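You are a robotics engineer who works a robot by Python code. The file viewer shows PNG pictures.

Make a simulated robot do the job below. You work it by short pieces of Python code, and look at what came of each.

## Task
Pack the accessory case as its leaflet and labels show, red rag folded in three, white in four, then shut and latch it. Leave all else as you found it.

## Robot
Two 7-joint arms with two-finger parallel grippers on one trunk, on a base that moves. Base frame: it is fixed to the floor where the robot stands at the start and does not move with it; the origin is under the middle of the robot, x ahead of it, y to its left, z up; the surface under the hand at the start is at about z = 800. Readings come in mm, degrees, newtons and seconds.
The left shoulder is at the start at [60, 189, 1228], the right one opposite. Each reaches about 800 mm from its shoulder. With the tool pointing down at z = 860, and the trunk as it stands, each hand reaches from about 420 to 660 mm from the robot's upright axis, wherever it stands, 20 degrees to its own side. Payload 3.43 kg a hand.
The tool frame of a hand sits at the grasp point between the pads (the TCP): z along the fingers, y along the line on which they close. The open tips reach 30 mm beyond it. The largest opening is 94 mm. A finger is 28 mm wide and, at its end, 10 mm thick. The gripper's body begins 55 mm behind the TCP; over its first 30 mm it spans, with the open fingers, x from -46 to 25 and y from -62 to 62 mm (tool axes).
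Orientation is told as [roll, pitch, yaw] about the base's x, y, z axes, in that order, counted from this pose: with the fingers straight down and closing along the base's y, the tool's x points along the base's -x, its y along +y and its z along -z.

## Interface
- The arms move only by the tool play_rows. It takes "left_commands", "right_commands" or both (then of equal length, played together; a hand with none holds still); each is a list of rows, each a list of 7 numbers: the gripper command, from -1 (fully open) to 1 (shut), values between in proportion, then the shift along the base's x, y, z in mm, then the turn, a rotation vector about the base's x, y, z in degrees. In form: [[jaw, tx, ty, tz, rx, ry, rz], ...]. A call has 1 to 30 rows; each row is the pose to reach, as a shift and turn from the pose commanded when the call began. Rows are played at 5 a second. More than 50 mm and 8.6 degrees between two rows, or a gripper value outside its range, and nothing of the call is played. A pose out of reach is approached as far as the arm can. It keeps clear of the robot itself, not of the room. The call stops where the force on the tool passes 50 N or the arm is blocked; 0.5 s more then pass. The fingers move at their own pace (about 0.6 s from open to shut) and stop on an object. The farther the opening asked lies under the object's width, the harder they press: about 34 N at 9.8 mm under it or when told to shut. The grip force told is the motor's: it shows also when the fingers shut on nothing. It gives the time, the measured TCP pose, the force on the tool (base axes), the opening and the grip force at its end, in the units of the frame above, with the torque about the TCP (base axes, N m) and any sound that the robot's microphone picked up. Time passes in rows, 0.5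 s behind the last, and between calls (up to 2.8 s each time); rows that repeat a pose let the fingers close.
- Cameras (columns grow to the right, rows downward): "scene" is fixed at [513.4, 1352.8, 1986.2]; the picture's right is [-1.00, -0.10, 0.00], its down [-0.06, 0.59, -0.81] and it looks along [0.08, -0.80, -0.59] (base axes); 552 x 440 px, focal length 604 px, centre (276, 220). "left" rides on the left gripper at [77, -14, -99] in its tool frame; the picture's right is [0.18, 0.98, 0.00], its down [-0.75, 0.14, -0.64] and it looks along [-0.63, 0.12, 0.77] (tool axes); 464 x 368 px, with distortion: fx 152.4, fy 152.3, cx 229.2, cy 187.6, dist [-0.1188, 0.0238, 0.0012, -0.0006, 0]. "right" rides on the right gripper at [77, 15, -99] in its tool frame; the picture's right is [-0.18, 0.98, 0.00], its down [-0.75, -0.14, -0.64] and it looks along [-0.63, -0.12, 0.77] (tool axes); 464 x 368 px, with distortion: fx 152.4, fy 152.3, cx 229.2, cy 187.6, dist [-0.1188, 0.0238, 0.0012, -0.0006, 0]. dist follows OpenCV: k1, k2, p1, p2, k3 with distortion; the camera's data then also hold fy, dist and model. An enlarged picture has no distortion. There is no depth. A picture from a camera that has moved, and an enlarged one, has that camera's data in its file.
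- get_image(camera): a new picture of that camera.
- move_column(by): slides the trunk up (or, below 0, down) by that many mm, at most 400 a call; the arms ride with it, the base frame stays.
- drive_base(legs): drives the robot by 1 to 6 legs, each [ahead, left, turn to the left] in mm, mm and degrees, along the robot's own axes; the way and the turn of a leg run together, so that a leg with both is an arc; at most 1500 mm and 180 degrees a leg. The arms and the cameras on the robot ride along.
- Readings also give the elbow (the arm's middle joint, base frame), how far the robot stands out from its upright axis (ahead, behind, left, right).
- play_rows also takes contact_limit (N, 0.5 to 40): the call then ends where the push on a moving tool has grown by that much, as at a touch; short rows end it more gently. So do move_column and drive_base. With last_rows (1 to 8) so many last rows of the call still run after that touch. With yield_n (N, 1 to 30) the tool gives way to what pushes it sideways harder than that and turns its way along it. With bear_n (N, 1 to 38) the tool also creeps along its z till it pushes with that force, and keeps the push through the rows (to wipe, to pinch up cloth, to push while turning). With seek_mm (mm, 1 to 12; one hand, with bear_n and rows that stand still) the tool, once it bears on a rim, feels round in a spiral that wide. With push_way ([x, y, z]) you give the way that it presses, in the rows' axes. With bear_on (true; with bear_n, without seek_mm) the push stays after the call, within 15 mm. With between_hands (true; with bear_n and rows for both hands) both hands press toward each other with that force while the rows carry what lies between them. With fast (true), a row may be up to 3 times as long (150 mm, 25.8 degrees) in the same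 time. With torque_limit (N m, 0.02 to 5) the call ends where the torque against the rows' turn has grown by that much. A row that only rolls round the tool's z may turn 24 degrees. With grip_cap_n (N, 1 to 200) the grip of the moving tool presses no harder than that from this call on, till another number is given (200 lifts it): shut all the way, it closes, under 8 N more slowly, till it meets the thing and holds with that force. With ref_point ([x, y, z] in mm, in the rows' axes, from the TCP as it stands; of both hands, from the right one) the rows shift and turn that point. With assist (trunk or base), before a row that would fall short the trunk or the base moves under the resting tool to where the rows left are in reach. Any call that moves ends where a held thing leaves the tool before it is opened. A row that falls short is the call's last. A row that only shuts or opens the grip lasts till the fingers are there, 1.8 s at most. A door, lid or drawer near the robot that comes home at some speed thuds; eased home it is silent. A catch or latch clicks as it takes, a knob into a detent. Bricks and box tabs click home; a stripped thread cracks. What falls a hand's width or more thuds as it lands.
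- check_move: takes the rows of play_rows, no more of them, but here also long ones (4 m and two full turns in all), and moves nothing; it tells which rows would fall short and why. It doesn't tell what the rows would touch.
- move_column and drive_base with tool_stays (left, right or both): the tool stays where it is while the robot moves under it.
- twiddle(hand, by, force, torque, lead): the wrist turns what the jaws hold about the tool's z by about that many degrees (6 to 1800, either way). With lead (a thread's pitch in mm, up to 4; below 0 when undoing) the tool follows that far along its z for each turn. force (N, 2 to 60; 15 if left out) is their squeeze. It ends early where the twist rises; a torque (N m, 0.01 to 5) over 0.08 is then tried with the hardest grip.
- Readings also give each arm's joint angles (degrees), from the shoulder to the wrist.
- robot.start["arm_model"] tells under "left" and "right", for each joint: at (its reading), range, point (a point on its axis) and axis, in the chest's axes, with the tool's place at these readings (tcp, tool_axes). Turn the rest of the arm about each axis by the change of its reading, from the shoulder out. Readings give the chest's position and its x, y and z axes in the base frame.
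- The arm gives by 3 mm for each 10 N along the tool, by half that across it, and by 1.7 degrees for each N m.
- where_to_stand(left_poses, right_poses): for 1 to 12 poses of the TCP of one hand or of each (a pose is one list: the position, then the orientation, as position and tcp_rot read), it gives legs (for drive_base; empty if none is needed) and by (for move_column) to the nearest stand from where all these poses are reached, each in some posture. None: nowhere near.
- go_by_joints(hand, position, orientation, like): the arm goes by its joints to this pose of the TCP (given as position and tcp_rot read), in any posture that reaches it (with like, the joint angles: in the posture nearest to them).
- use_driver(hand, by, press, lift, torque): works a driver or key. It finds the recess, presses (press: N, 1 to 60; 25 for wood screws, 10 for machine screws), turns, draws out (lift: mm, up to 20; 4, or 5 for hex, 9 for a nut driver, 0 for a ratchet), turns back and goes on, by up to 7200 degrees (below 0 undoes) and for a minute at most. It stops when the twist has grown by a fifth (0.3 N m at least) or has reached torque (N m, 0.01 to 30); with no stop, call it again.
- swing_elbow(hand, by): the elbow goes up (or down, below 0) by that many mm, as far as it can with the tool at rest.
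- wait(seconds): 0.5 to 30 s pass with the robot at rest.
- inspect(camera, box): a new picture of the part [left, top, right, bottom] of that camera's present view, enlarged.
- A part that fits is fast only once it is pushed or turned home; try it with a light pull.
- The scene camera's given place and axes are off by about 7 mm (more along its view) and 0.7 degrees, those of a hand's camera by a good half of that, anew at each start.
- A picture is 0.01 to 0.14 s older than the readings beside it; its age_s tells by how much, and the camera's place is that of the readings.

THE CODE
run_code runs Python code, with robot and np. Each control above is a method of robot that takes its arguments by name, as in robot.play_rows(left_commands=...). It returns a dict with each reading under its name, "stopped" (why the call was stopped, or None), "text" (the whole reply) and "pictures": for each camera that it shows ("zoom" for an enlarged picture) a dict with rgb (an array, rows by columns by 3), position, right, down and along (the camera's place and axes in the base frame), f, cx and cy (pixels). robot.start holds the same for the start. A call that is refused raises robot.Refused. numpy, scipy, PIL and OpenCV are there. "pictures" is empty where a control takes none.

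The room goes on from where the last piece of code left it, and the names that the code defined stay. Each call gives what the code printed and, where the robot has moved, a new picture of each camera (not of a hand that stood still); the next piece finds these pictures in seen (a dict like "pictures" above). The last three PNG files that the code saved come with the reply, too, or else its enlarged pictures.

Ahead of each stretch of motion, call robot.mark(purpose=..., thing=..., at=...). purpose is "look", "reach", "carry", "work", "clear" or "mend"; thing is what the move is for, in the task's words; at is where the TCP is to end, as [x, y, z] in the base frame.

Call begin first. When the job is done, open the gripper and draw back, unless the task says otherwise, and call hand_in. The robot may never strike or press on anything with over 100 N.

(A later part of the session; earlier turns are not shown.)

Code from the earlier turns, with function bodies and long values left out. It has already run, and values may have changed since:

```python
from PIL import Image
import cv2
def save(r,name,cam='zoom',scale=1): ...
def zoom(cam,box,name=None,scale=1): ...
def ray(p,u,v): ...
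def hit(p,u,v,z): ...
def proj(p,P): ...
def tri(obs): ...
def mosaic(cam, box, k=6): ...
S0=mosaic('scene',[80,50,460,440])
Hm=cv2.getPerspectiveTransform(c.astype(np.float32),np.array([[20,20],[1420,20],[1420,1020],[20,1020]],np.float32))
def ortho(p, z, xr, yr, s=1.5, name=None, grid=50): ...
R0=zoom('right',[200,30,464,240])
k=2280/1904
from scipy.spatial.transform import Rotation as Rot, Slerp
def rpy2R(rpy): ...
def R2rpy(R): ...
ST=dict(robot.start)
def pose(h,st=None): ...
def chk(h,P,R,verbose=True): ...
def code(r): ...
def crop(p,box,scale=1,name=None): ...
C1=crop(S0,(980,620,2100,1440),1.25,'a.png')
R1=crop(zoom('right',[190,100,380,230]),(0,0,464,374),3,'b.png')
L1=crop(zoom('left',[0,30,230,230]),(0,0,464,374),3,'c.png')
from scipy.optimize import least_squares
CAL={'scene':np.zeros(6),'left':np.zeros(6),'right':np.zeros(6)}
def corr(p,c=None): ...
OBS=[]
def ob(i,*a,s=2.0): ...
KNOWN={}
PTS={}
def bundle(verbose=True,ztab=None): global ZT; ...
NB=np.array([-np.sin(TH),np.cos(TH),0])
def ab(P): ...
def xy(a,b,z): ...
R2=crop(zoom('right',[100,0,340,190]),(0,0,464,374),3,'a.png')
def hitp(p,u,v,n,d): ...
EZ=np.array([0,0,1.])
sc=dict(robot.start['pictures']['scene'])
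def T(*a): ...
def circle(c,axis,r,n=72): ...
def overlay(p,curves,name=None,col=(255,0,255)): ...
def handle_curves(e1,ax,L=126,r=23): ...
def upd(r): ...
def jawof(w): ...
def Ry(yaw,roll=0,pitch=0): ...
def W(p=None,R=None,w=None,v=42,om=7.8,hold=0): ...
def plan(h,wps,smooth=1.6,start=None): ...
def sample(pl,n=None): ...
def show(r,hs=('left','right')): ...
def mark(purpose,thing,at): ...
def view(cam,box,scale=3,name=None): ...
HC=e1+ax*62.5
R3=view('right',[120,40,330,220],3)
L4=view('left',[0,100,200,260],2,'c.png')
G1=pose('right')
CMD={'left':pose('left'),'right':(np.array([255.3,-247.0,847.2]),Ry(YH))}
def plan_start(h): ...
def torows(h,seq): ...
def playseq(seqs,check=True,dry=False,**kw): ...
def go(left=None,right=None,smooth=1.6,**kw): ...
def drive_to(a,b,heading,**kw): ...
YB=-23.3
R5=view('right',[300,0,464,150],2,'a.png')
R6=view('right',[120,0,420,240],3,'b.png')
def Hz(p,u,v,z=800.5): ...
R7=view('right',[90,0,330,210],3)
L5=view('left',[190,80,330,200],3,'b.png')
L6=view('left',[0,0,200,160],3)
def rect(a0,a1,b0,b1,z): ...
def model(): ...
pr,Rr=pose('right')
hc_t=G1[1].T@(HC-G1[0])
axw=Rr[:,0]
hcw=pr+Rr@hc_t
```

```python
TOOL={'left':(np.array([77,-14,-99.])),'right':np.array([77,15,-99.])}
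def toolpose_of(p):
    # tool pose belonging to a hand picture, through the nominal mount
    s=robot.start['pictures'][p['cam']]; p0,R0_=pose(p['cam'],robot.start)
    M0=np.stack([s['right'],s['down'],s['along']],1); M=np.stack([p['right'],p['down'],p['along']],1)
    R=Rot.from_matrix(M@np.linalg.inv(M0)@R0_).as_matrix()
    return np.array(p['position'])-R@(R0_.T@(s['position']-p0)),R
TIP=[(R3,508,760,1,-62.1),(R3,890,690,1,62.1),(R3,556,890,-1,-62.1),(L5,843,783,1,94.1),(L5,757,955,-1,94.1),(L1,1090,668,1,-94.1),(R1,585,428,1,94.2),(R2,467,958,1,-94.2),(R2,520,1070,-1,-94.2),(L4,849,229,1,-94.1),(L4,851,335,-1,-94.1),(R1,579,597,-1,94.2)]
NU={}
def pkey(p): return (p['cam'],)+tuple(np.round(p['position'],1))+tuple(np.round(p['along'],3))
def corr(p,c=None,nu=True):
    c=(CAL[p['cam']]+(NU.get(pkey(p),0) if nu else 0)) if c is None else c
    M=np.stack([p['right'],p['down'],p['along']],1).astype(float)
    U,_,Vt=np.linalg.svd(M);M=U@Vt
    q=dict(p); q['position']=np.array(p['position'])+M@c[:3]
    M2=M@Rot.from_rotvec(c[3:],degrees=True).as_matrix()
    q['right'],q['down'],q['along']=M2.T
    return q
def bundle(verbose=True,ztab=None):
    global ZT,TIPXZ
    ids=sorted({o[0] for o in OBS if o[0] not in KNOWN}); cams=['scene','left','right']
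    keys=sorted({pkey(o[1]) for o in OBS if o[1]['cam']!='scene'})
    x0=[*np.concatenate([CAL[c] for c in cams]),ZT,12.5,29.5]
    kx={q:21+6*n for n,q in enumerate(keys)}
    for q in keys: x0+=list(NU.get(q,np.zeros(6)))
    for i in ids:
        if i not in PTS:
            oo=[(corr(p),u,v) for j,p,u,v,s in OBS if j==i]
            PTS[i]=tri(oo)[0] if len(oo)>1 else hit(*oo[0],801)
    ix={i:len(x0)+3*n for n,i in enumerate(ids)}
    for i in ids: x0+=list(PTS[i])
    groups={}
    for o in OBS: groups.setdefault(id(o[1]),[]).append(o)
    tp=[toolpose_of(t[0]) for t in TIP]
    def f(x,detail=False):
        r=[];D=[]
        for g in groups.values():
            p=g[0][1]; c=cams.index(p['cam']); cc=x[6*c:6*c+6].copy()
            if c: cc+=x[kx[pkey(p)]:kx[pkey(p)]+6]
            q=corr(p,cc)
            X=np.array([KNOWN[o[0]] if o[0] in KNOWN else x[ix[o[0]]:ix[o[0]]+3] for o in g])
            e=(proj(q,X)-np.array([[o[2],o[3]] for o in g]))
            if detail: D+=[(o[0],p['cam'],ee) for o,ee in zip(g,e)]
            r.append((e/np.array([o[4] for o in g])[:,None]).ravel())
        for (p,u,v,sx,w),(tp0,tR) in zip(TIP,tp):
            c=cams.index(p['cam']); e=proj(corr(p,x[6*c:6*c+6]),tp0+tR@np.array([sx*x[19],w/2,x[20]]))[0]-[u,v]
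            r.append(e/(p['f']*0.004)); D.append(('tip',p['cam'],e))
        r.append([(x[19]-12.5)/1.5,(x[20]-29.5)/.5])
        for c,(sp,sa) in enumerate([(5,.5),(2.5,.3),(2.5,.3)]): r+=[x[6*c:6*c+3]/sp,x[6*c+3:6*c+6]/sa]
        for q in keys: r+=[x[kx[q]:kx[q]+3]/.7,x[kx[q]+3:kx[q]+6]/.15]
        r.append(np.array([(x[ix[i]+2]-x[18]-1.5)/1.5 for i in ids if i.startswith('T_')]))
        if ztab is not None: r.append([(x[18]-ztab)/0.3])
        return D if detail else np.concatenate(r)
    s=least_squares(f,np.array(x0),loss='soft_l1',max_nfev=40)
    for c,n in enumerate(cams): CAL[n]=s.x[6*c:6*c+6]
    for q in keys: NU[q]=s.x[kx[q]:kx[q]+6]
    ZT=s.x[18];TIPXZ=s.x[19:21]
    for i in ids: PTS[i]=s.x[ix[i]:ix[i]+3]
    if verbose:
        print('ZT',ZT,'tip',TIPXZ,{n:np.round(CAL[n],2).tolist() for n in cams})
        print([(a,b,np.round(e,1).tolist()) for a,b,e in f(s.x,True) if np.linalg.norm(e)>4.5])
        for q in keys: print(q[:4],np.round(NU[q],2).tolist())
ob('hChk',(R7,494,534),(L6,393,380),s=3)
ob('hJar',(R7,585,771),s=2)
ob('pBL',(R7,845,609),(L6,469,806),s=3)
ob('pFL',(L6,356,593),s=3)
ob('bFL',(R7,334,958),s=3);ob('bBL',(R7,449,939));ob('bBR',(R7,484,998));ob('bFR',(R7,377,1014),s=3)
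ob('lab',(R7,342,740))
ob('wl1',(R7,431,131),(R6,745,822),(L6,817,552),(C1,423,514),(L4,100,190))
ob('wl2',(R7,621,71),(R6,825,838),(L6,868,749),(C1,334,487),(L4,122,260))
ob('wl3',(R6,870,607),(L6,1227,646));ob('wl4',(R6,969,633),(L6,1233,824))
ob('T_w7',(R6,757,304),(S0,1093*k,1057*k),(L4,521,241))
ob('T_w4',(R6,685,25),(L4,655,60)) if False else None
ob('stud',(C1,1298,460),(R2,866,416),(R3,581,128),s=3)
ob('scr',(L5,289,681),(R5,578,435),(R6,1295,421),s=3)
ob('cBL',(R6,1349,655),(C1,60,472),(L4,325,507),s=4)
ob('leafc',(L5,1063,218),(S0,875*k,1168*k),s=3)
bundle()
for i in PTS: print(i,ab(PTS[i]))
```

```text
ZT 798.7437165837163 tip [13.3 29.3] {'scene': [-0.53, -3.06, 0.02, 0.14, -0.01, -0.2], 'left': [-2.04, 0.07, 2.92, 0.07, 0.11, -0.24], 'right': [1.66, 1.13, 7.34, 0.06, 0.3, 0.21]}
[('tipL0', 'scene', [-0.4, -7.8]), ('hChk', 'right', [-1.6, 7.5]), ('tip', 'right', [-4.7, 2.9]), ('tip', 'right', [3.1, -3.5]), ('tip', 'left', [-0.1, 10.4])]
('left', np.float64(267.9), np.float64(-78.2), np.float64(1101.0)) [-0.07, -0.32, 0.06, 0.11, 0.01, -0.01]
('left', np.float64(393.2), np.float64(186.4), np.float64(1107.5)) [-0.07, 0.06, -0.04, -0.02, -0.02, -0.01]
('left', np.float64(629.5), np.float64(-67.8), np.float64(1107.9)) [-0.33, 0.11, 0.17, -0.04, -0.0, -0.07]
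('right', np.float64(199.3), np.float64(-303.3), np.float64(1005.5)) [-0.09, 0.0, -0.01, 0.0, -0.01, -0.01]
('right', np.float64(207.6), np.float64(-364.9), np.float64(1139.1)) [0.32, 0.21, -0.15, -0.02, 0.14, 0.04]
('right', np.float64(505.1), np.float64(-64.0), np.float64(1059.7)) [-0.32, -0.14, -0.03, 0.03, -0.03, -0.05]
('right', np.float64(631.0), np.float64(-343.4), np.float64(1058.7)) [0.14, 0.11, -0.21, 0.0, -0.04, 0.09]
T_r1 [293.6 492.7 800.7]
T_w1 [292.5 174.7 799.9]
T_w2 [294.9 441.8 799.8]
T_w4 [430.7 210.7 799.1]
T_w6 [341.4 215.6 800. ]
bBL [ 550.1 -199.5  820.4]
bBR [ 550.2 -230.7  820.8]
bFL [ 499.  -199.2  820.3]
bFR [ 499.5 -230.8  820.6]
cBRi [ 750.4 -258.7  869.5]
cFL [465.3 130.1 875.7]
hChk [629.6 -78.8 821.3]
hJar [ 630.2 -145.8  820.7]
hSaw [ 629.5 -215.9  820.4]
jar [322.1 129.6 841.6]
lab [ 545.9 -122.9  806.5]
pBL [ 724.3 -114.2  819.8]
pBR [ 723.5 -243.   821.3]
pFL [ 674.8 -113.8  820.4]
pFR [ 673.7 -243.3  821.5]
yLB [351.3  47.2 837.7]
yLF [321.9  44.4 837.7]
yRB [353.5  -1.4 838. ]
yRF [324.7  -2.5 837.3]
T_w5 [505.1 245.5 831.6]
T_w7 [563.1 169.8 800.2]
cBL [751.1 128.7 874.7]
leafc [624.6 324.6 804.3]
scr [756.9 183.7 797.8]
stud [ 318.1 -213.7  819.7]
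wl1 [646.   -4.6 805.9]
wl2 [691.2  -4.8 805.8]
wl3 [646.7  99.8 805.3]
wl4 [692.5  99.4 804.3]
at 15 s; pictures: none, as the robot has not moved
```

```python
PC=np.mean([PTS[i] for i in('pFL','pFR','pBR','pBL')],0); print(ab(PC))
d=PTS['pFL']+PTS['pBL']-PTS['pFR']-PTS['pBR']; print(np.degrees(np.arctan2(d[1],d[0]))-90)
YC=-23.6
mark('carry','side handle',[PC[0],PC[1],850])
r=go(right=[W([PC[0],PC[1],925],Ry(YC-90),v=30),W([PC[0],PC[1],880],v=22)])
R8=view('right',[110,0,340,220],3)
def hcur():
    pr,Rr=pose('right'); axw=Rr[:,0]; hcw=pr+Rr@hc_t
    return handle_curves(hcw-62.5*axw,axw,125,22.5)
overlay(R8,model()+hcur(),'a.png')
S1=view('scene',[270,140,350,210],2); overlay(S1,model()+hcur(),'b.png')
```

```text
[ 699.1 -178.6  820.8]
-23.737535640702916
right ab [ 697.5 -178.3  878.6] xyz [570.1, -439.7, 878.6] rot [0.2, 0.1, -113.5] F [-0.2, 0.6, -1.2] w 30.2 g 34.0 q [-1.5, 67.7, -4.4, 97.8, 0.2, 18.5, 91.4]
t 16.4 stopped None ["right joints allow a turn about the tool's z of: [80.0, -260.0]"]
at 16 s; pictures: scene, right, a.png, b.png
```

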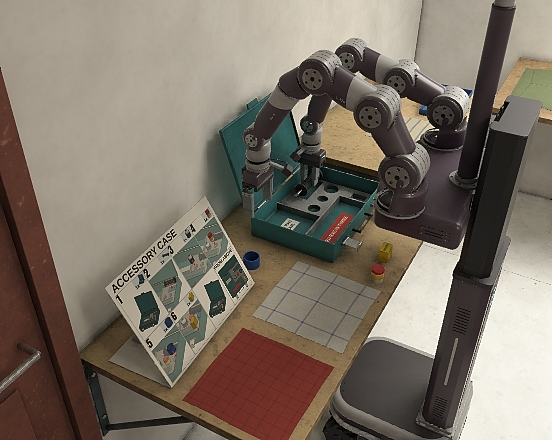

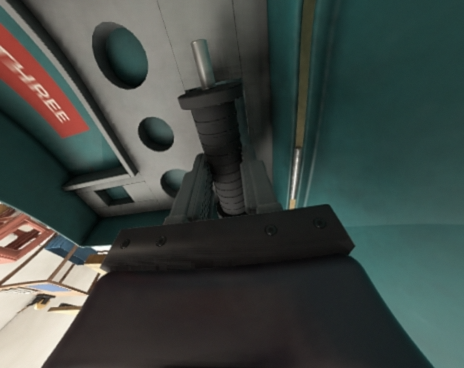

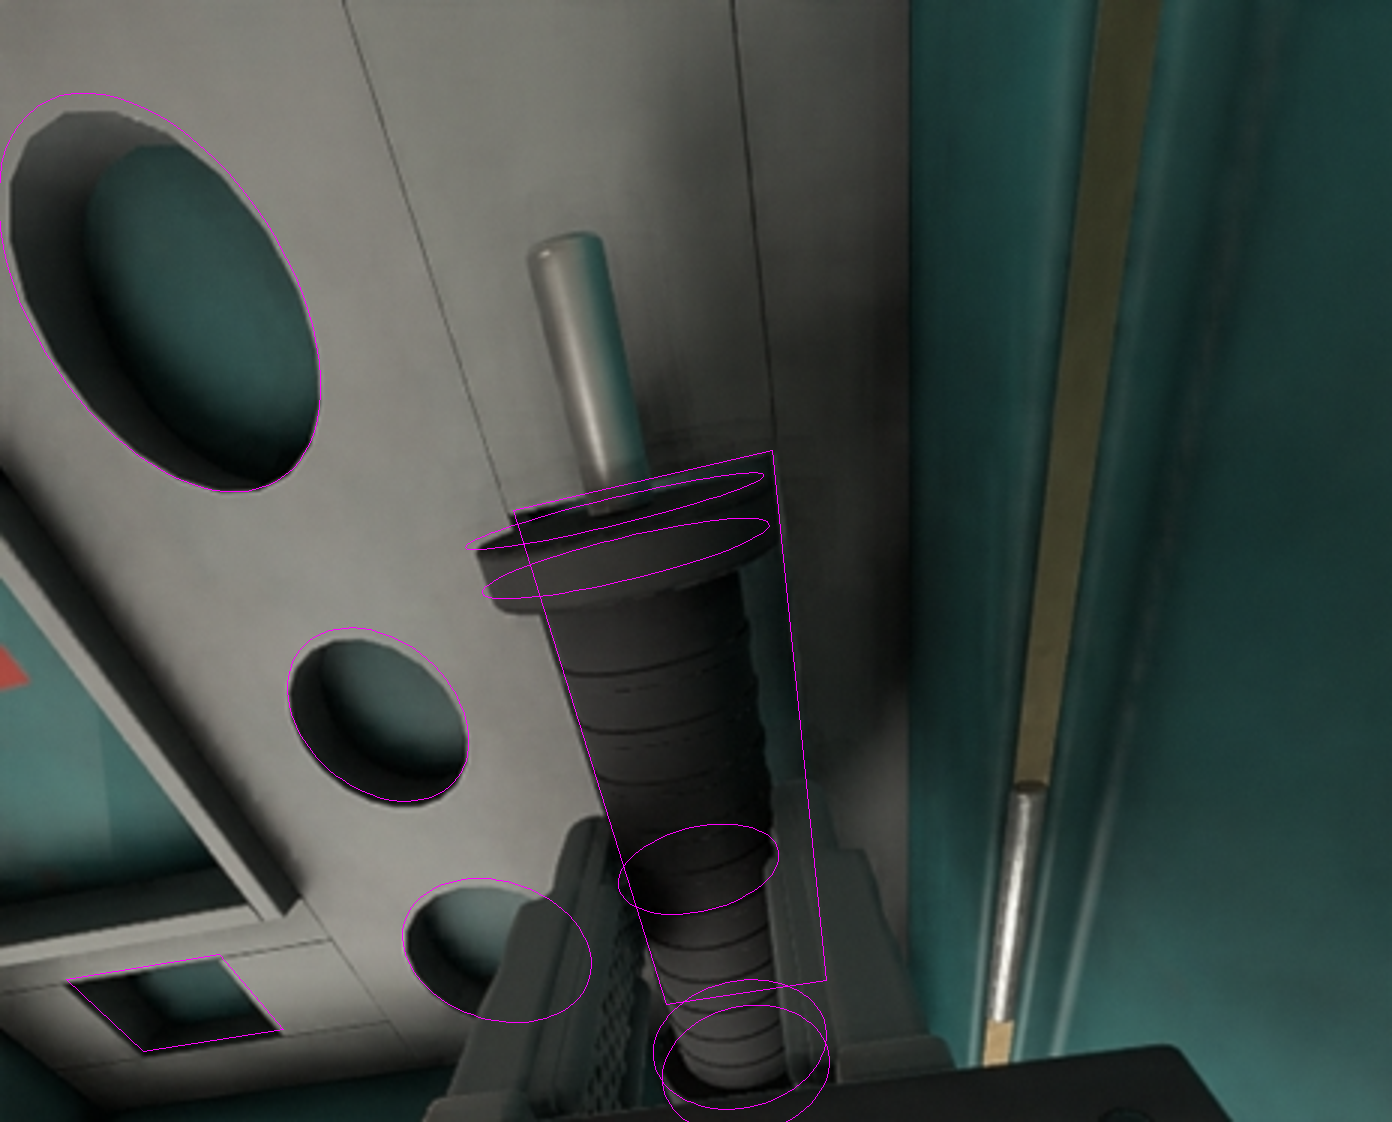

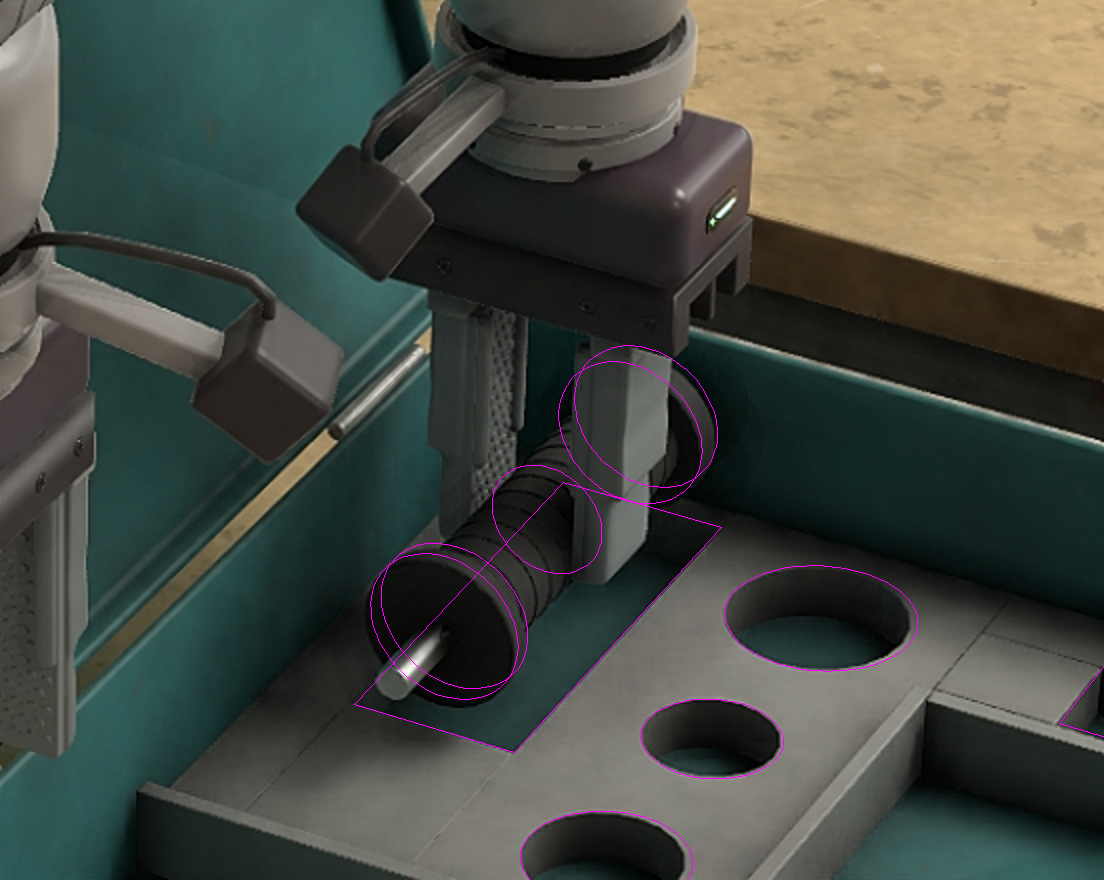

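```python
mark('carry','side handle',[PC[0],PC[1],852])
r=go(right=[W([PC[0],PC[1],860],v=10),W([PC[0],PC[1],847],v=3)],smooth=0.8,contact_limit=6)
R9=view('right',[110,0,340,220],3); overlay(R9,model()+hcur(),'a.png')
```

```text
right ab [ 699.6 -178.8  856. ] xyz [571.8, -440.9, 856.0] rot [0.2, 0.0, -113.5] F [-0.1, -0.9, -0.4] w 30.2 g 34.3 q [-1.5, 71.2, -3.7, 94.9, 0.1, 17.3, 91.4]
t 18.4 stopped stopped in row 6 (right hand): the force on the tool changed by as much as was asked; the commanded pose now lies on the row's line, as far along as the tool got ["right joints allow a turn about the tool's z of: [80.0, -260.0]", "stopped in row 6 (right hand): the force on the tool changed by as much as was asked; the commanded pose now lies on the row's line, as far along as the tool got"]
at 18 s; pictures: scene, right, a.png
```

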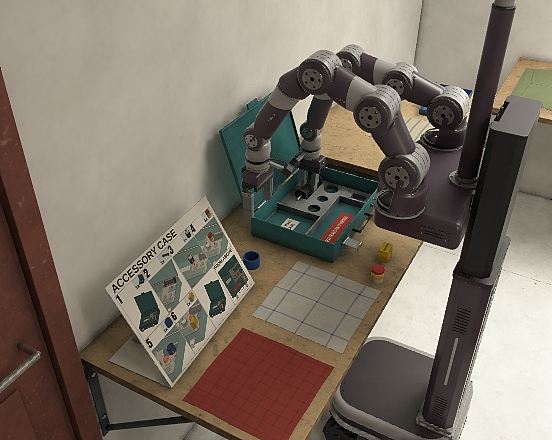

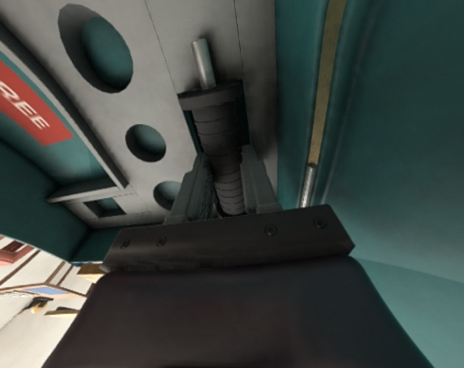

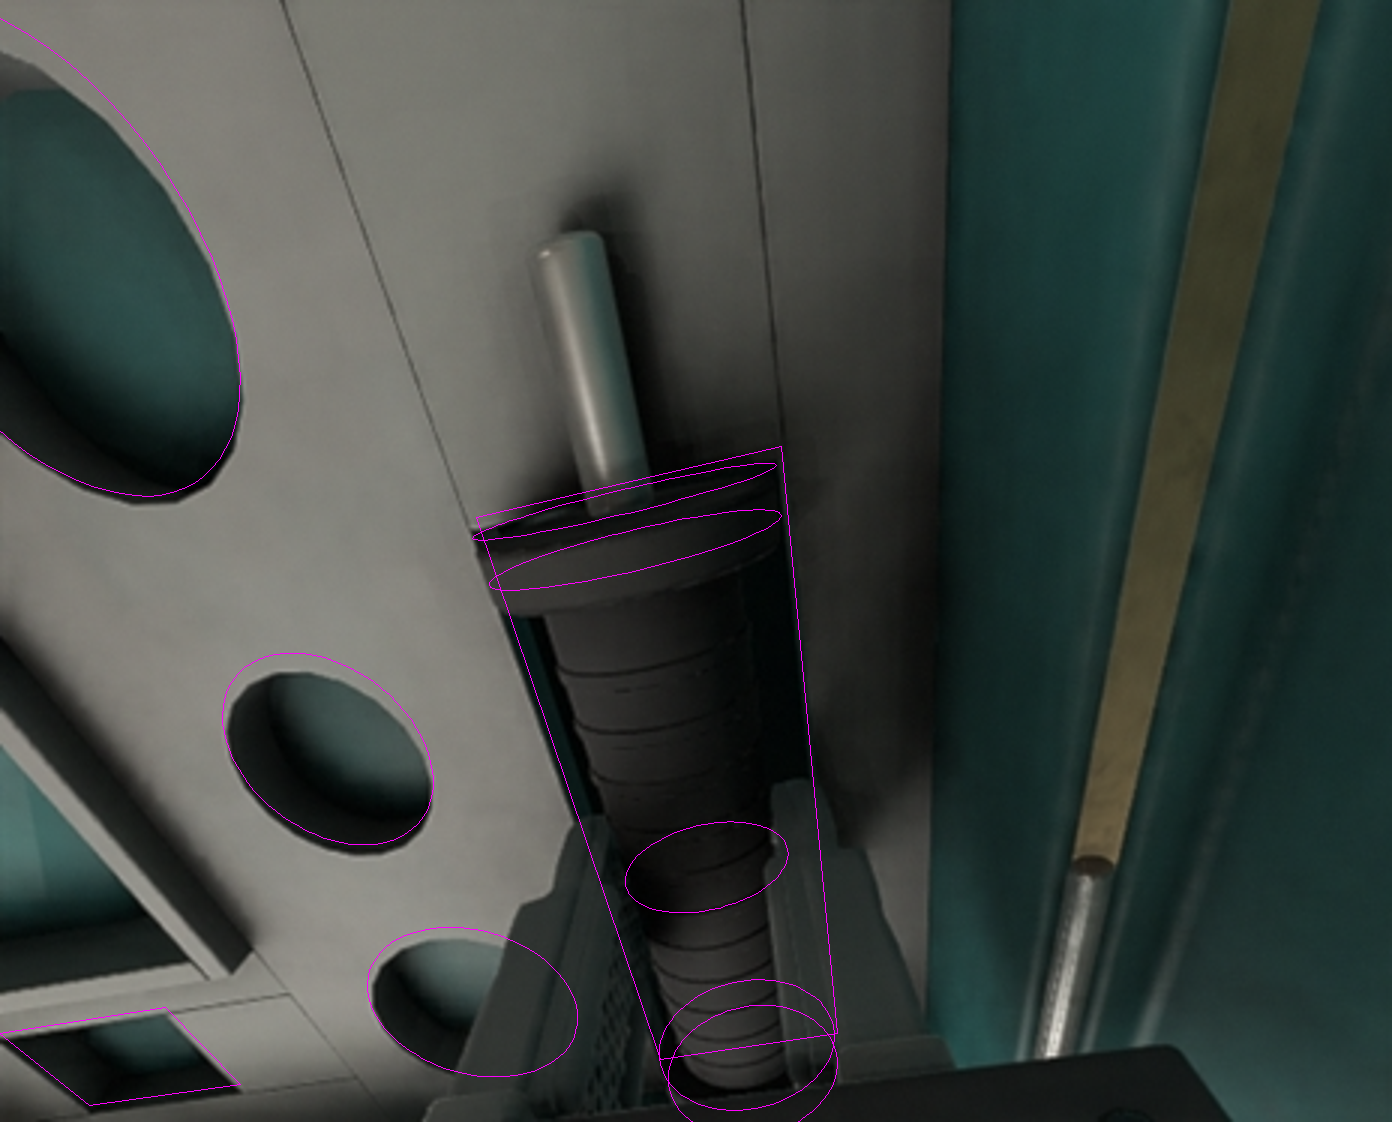

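```python
def stack(c,prof): return [circle([c[0],c[1],c[2]+z],EZ,r) for z,r in prof]
print('saw',T((C1,62,769),(L5,655,458)))
SAW=T((C1,62,769),(L5,655,458))[0]
print([ab(Hz(L5,u,v,799.5)) for u,v in[(483,812),(414,870),(553,868)]])
print([ab(Hz(R5,u,v,799.5)) for u,v in[(843,280),(865,305),(850,255)]])
for z in(850,855,860,865): print(z,ab(Hz(L5,493,984,z)))
CH=xy(812.5,247,799.5)
prof=[(0,20),(30,20),(34,21),(44,18),(54,7)]
overlay(L5,stack(CH,prof)+stack([SAW[0],SAW[1],799.5],[(0,24.5),(SAW[2]-799.5,24.5)])).crop((350,250,850,1050)).resize((750,1200)).save('a.png')
overlay(R5,stack(CH,prof)+stack([SAW[0],SAW[1],799.5],[(0,24.5),(SAW[2]-799.5,24.5)]),'b.png')
Image.fromarray(cv2.warpPerspective(S0['rgb'],Hm,(1440,1040),flags=cv2.INTER_CUBIC)).crop((780,100,1200,470)).resize((1260,1110),Image.LANCZOS).save('c.png')
```

```text
saw (array([721.9, -37.3, 832.5]), array([677.7, 251.2, 832.5]), [0.4, 0.4])
[array([784.6, 241.7, 799.5]), array([807.1, 226.6, 799.5]), array([798.9, 265.6, 799.5])]
[array([792.9, 228.5, 799.5]), array([806. , 226. , 799.5]), array([788.2, 232.6, 799.5])]
850 [804.7 246.5 850. ]
855 [800.9 245.3 855. ]
860 [797.  244.1 860. ]
865 [793.1 242.9 865. ]
at 18 s; pictures: a.png, b.png, c.png
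```

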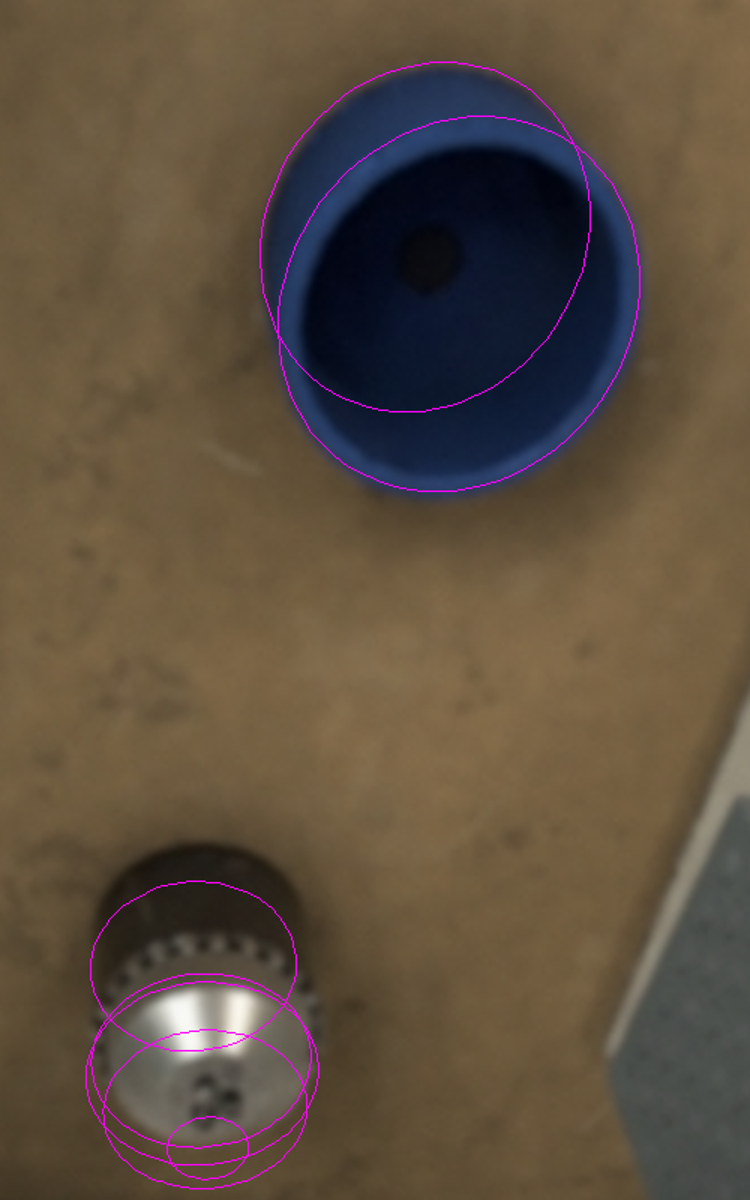

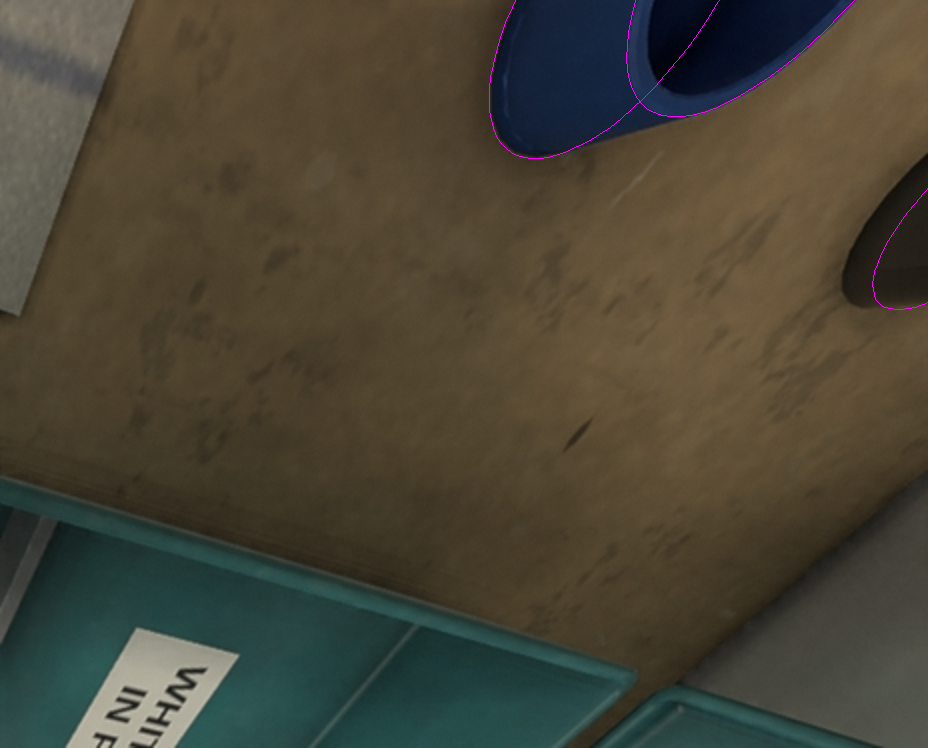

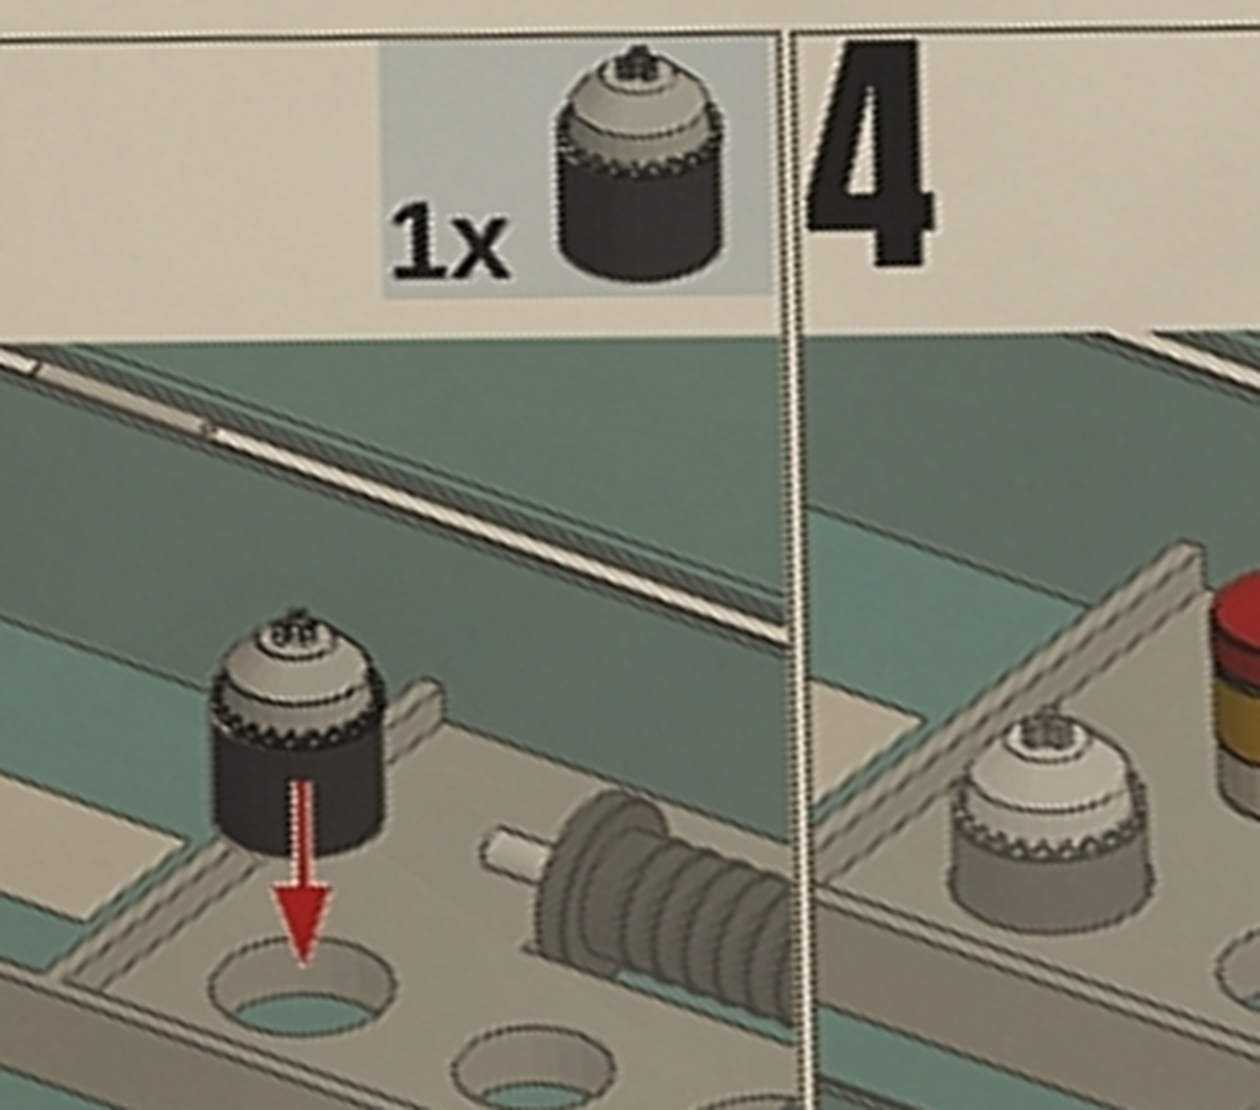

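```python
print('divider',T((R7,907,165),(L6,778,948),(C1,252,371)),T((R7,909,210),(L6,757,950),(C1,260,367)))
print('div front',T((R7,222,355),(L6,478,143)),T((R7,243,390),(L6,445,137)))
print('div corner',T((R7,485,902),(C1,724,319),(L1,468,708)),T((R7,216,944),(R1,351,522)))
print('leaflet top', T((S0,626*k,732*k),(R0,0,0))[2])
def Yb(d=0,roll=0,pitch=0): return Ry(YC+d,roll,pitch)
CH=xy(804,246.3,799.5)
pr=CMD['right'][0]
mark('clear','side handle',xy(520,-210,980))
r=go(right=[W(w=44)],smooth=0.3)
mark('reach','drill chuck',[CH[0],CH[1],847.5])
r=go(right=[W([pr[0],pr[1],935],v=30),W(xy(520,-210,980),Yb(-10),70)],left=[W(xy(790,246,960),Yb(),70),W([CH[0],CH[1],905],w=64,v=25)])
```

```text
divider (array([ 673.6, -326.9,  830.4]), array([748. , -33.8, 830.4]), [0.3, 1.0, 1.1]) (array([ 671.5, -332.9,  829.8]), array([748.4, -40.2, 829.8]), [0.5, 0.8, 0.3])
div front (array([ 527.4, -262.6,  831.3]), array([588.3, -32.6, 831.3]), [0.3, 0.3]) (array([ 525.2, -268.5,  830.8]), array([588.6, -38.9, 830.8]), [0.3, 0.3])
div corner (array([ 462.4, -393.9,  830.5]), array([ 580.5, -178.8,  830.5]), [2.7, 0.9, 1.8]) (array([ 370.5, -355.6,  840.3]), array([ 480.9, -180. ,  840.3]), [5.9, 5.9])
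leaflet top [358.2, 358.2]
right ab [ 699.4 -177.9  855.6] xyz [572.0, -440.0, 855.6] rot [0.1, 0.0, -113.5] F [0.1, 1.2, -0.7] w 44.2 g 0.0 q [-1.5, 71.1, -3.7, 95.0, 0.1, 17.3, 91.5]
t 19.1 stopped None ["right joints allow a turn about the tool's z of: [80.0, -260.0]"]
left ab [804.3 244.7 905.8] xyz [835.5, -93.4, 905.8] rot [-0.2, -0.1, -23.4] F [0.6, 0.0, 0.3] w 64.6 g 0.0 q [6.3, 70.1, 11.1, 52.2, 0.4, 46.3, -6.5]
right ab [ 519.3 -212.   979.5] xyz [393.1, -400.1, 979.5] rot [0.0, 0.2, -33.6] F [0.3, 0.3, -0.7] w 69.8 g 0.1 q [4.7, 28.2, 16.9, 134.7, -16.0, 0.1, 21.4]
t 22.7 stopped None ["left joints allow a turn about the tool's z of: [160.0, -180.0]", "right joints allow a turn about the tool's z of: [330.0, -340.0]"]
at 23 s; pictures: scene, right, left
```

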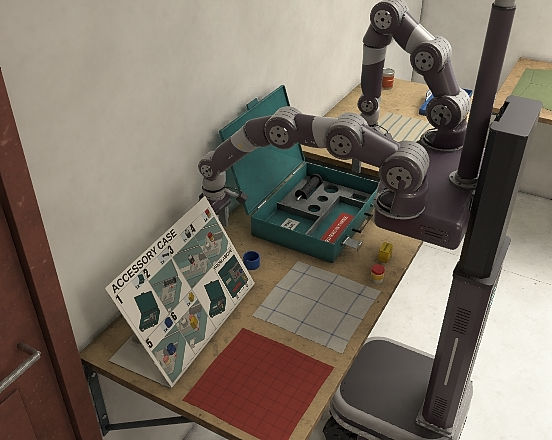

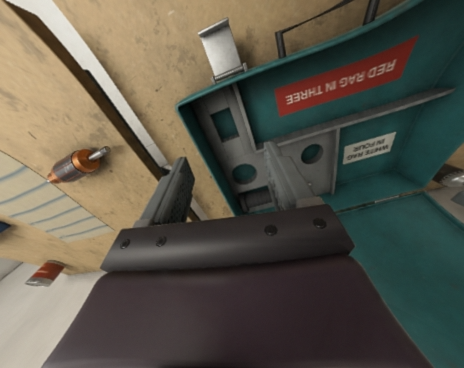

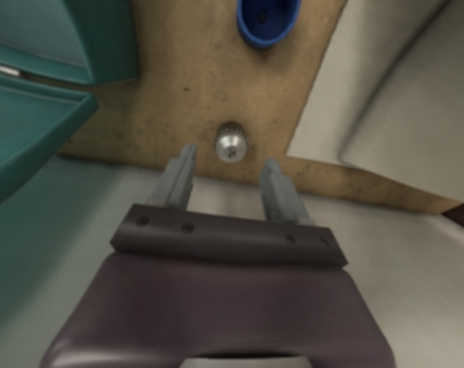

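```python
L7=view('left',[170,90,300,194],3)
prof=[(0,20),(30,20),(42,18),(50,8)]
overlay(L7,stack(CH,prof),'a.png')
S2=view('scene',[280,155,350,211],2); overlay(S2,model()+handle_curves(PC+[0,0,8]-62.5*NB,NB,125,22.5),'b.png')
R10=view('right',[170,0,464,234],3); overlay(R10,model(),'c.png')
```

```text
at 23 s; pictures: a.png, b.png, c.png
```

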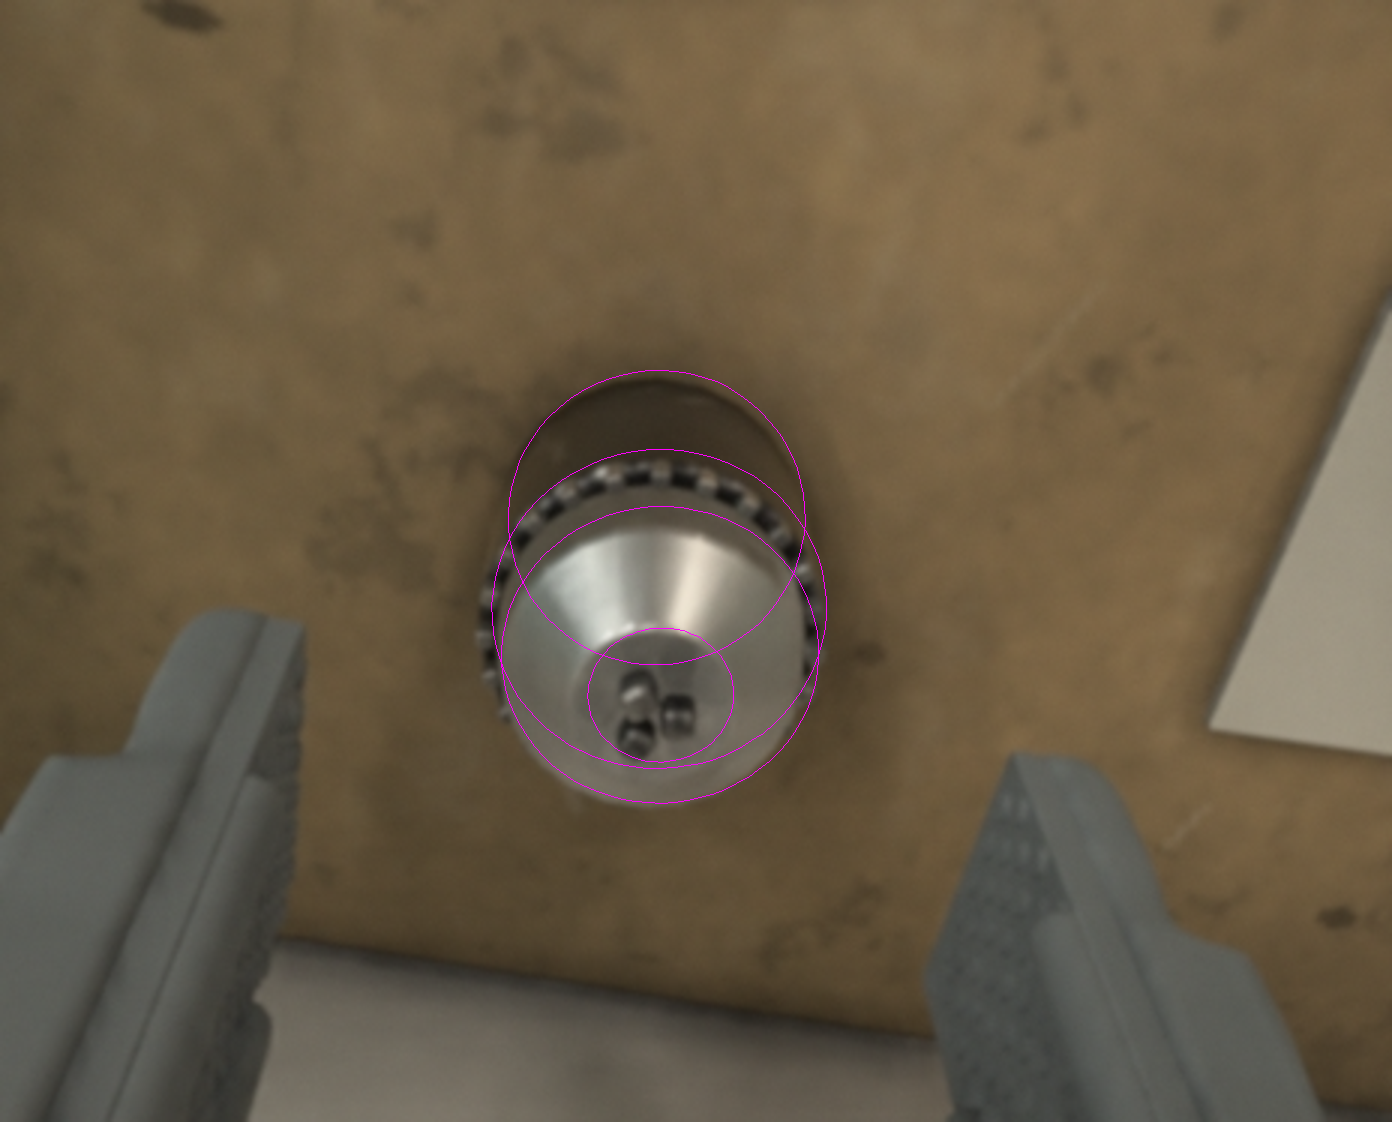

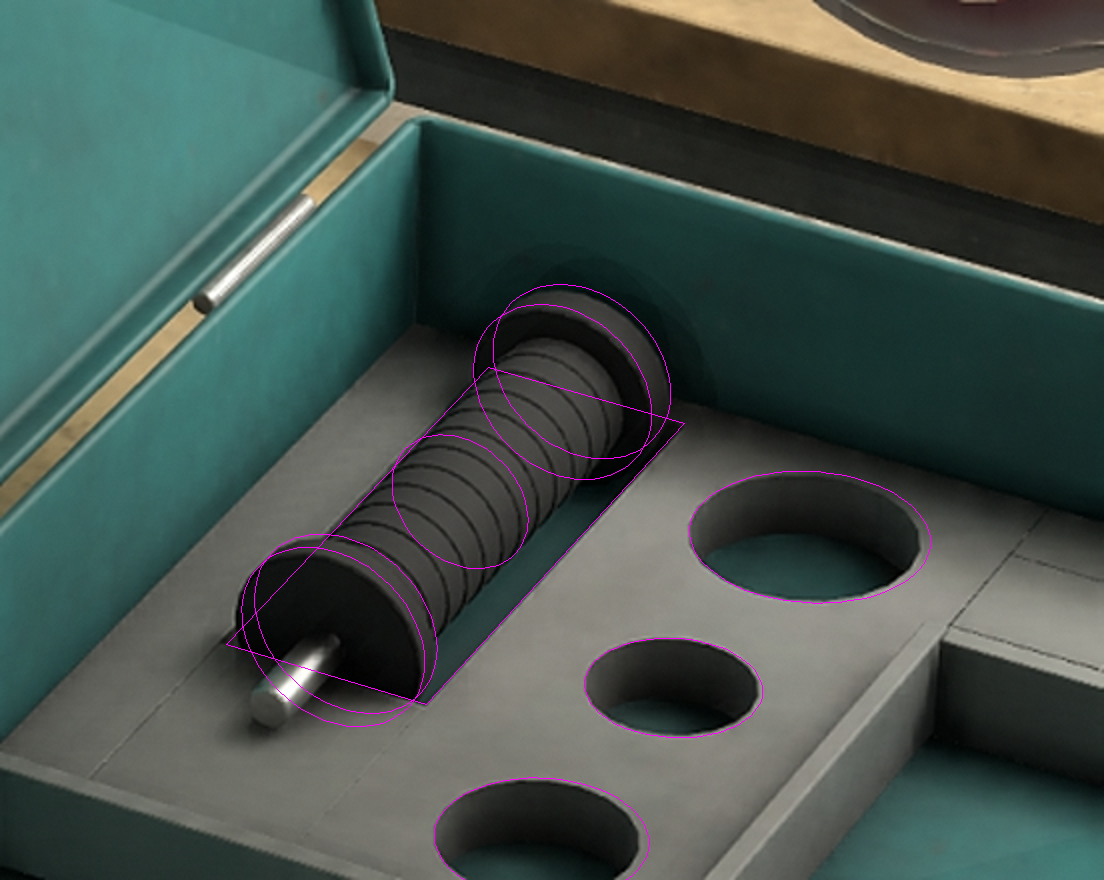

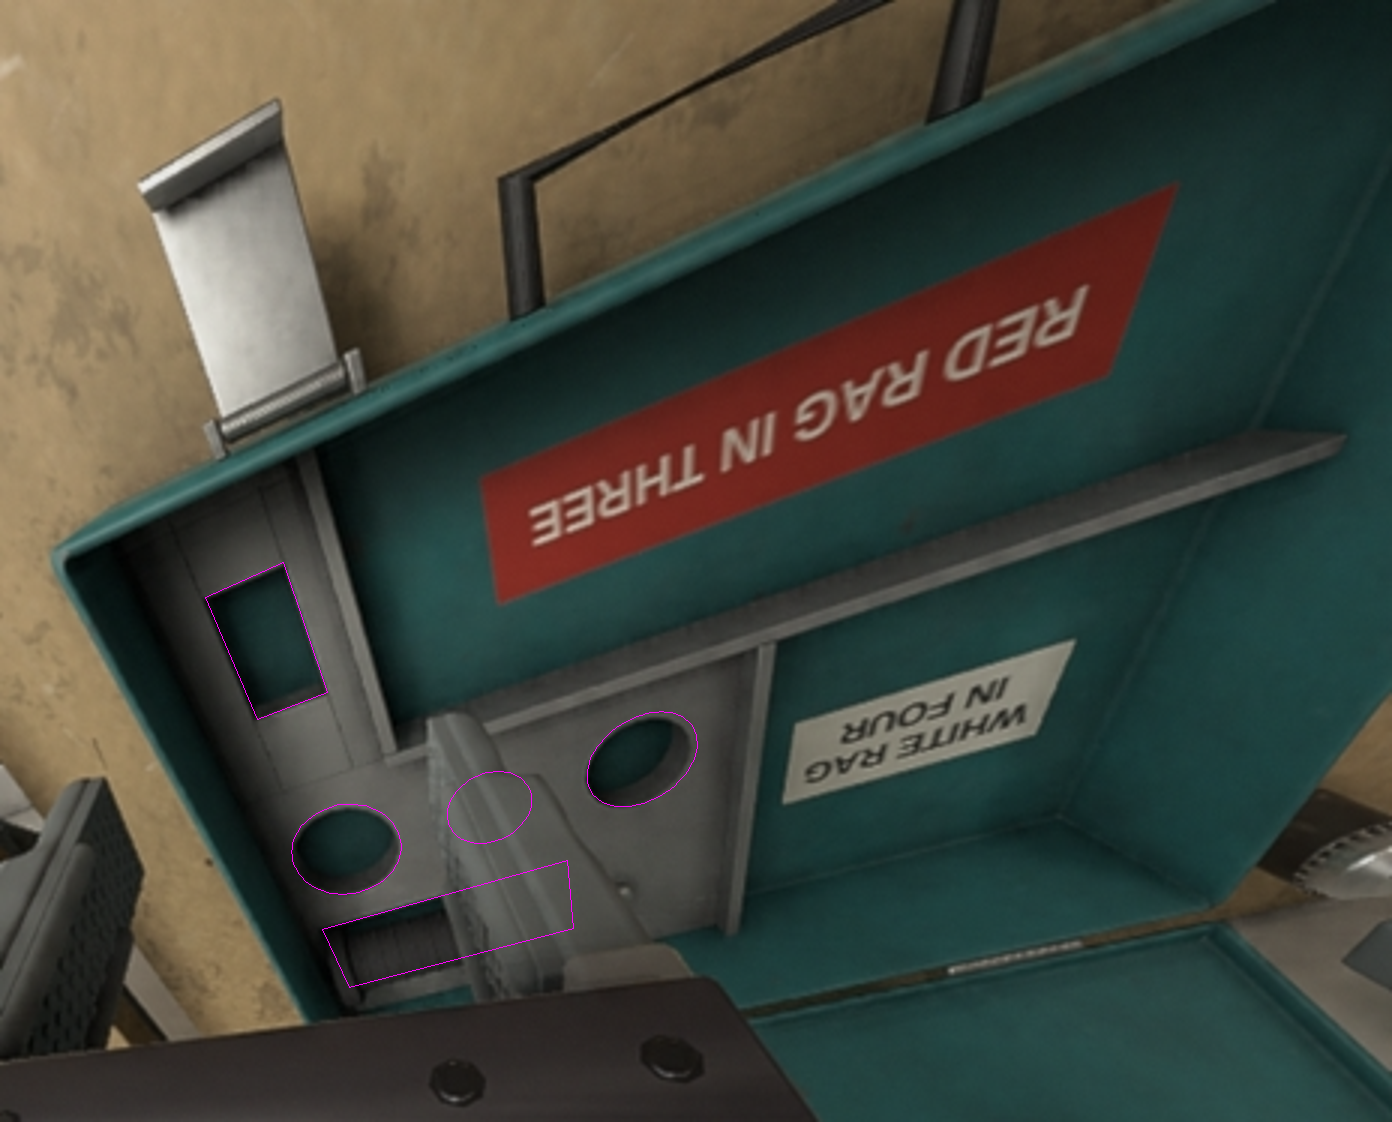

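```python
CH=xy(804.8,245.5,799.5)
mark('reach','drill chuck',[CH[0],CH[1],848])
r=go(left=[W([CH[0],CH[1],848],w=58,v=25)])
r=go(left=[W(w=0)],smooth=0.4)
G2=pose('left')
L8=view('left',[170,90,300,194],2,'a.png')
assert 34<ST['left_gripper_width']<46
HK=PTS['hChk']
mark('carry','drill chuck',[HK[0],HK[1],854])
r=go(left=[W([CH[0],CH[1],900],v=30),W(xy(700,225,950),Yb()),W(xy(635,-50,945),Yb(-35)),W([HK[0],HK[1],925]),W([HK[0],HK[1],880],v=25)])
L9=view('left',[150,70,310,198],3)
def held(h,z_bottom,prof,off=(0,0)):
    p,R=pose(h); c=p+R@np.array([off[0],off[1],z_bottom])
    return [circle(c-R[:,2]*z,R[:,2],r_) for z,r_ in prof]
overlay(L9,model()+held('left',48.5,prof),'b.png')
S3=view('scene',[285,160,345,208],2); overlay(S3,model()+held('left',48.5,prof),'c.png')
```

```text
left ab [803.4 244.5 849.9] xyz [834.6, -93.2, 849.9] rot [-0.1, 0.0, -23.4] F [-0.8, -0.2, -0.2] w 57.6 g 0.1 q [6.1, 80.4, 9.5, 44.6, 0.1, 45.4, -6.2]
t 23.9 stopped None ["left joints allow a turn about the tool's z of: [160.0, -180.0]"]
left ab [803.7 244.4 850. ] xyz [834.8, -93.4, 850.0] rot [-0.1, 0.0, -23.4] F [-0.7, -1.4, 0.8] w 41.7 g 32.7 q [6.2, 80.6, 9.4, 44.4, 0.1, 45.6, -6.3]
t 25.1 stopped None ["left joints allow a turn about the tool's z of: [160.0, -180.0]"]
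left ab [629.5 -78.3 881.1] xyz [547.2, -320.9, 881.1] rot [-0.1, 0.1, -58.7] F [0.5, 0.0, -3.1] w 41.7 g 33.2 q [-36.7, 54.6, 26.0, 72.8, 0.1, 26.6, 1.4]
t 29.5 stopped None ["left joints allow a turn about the tool's z of: [170.0, -170.0]"]
at 30 s; pictures: scene, left, a.png, b.png, c.png
```

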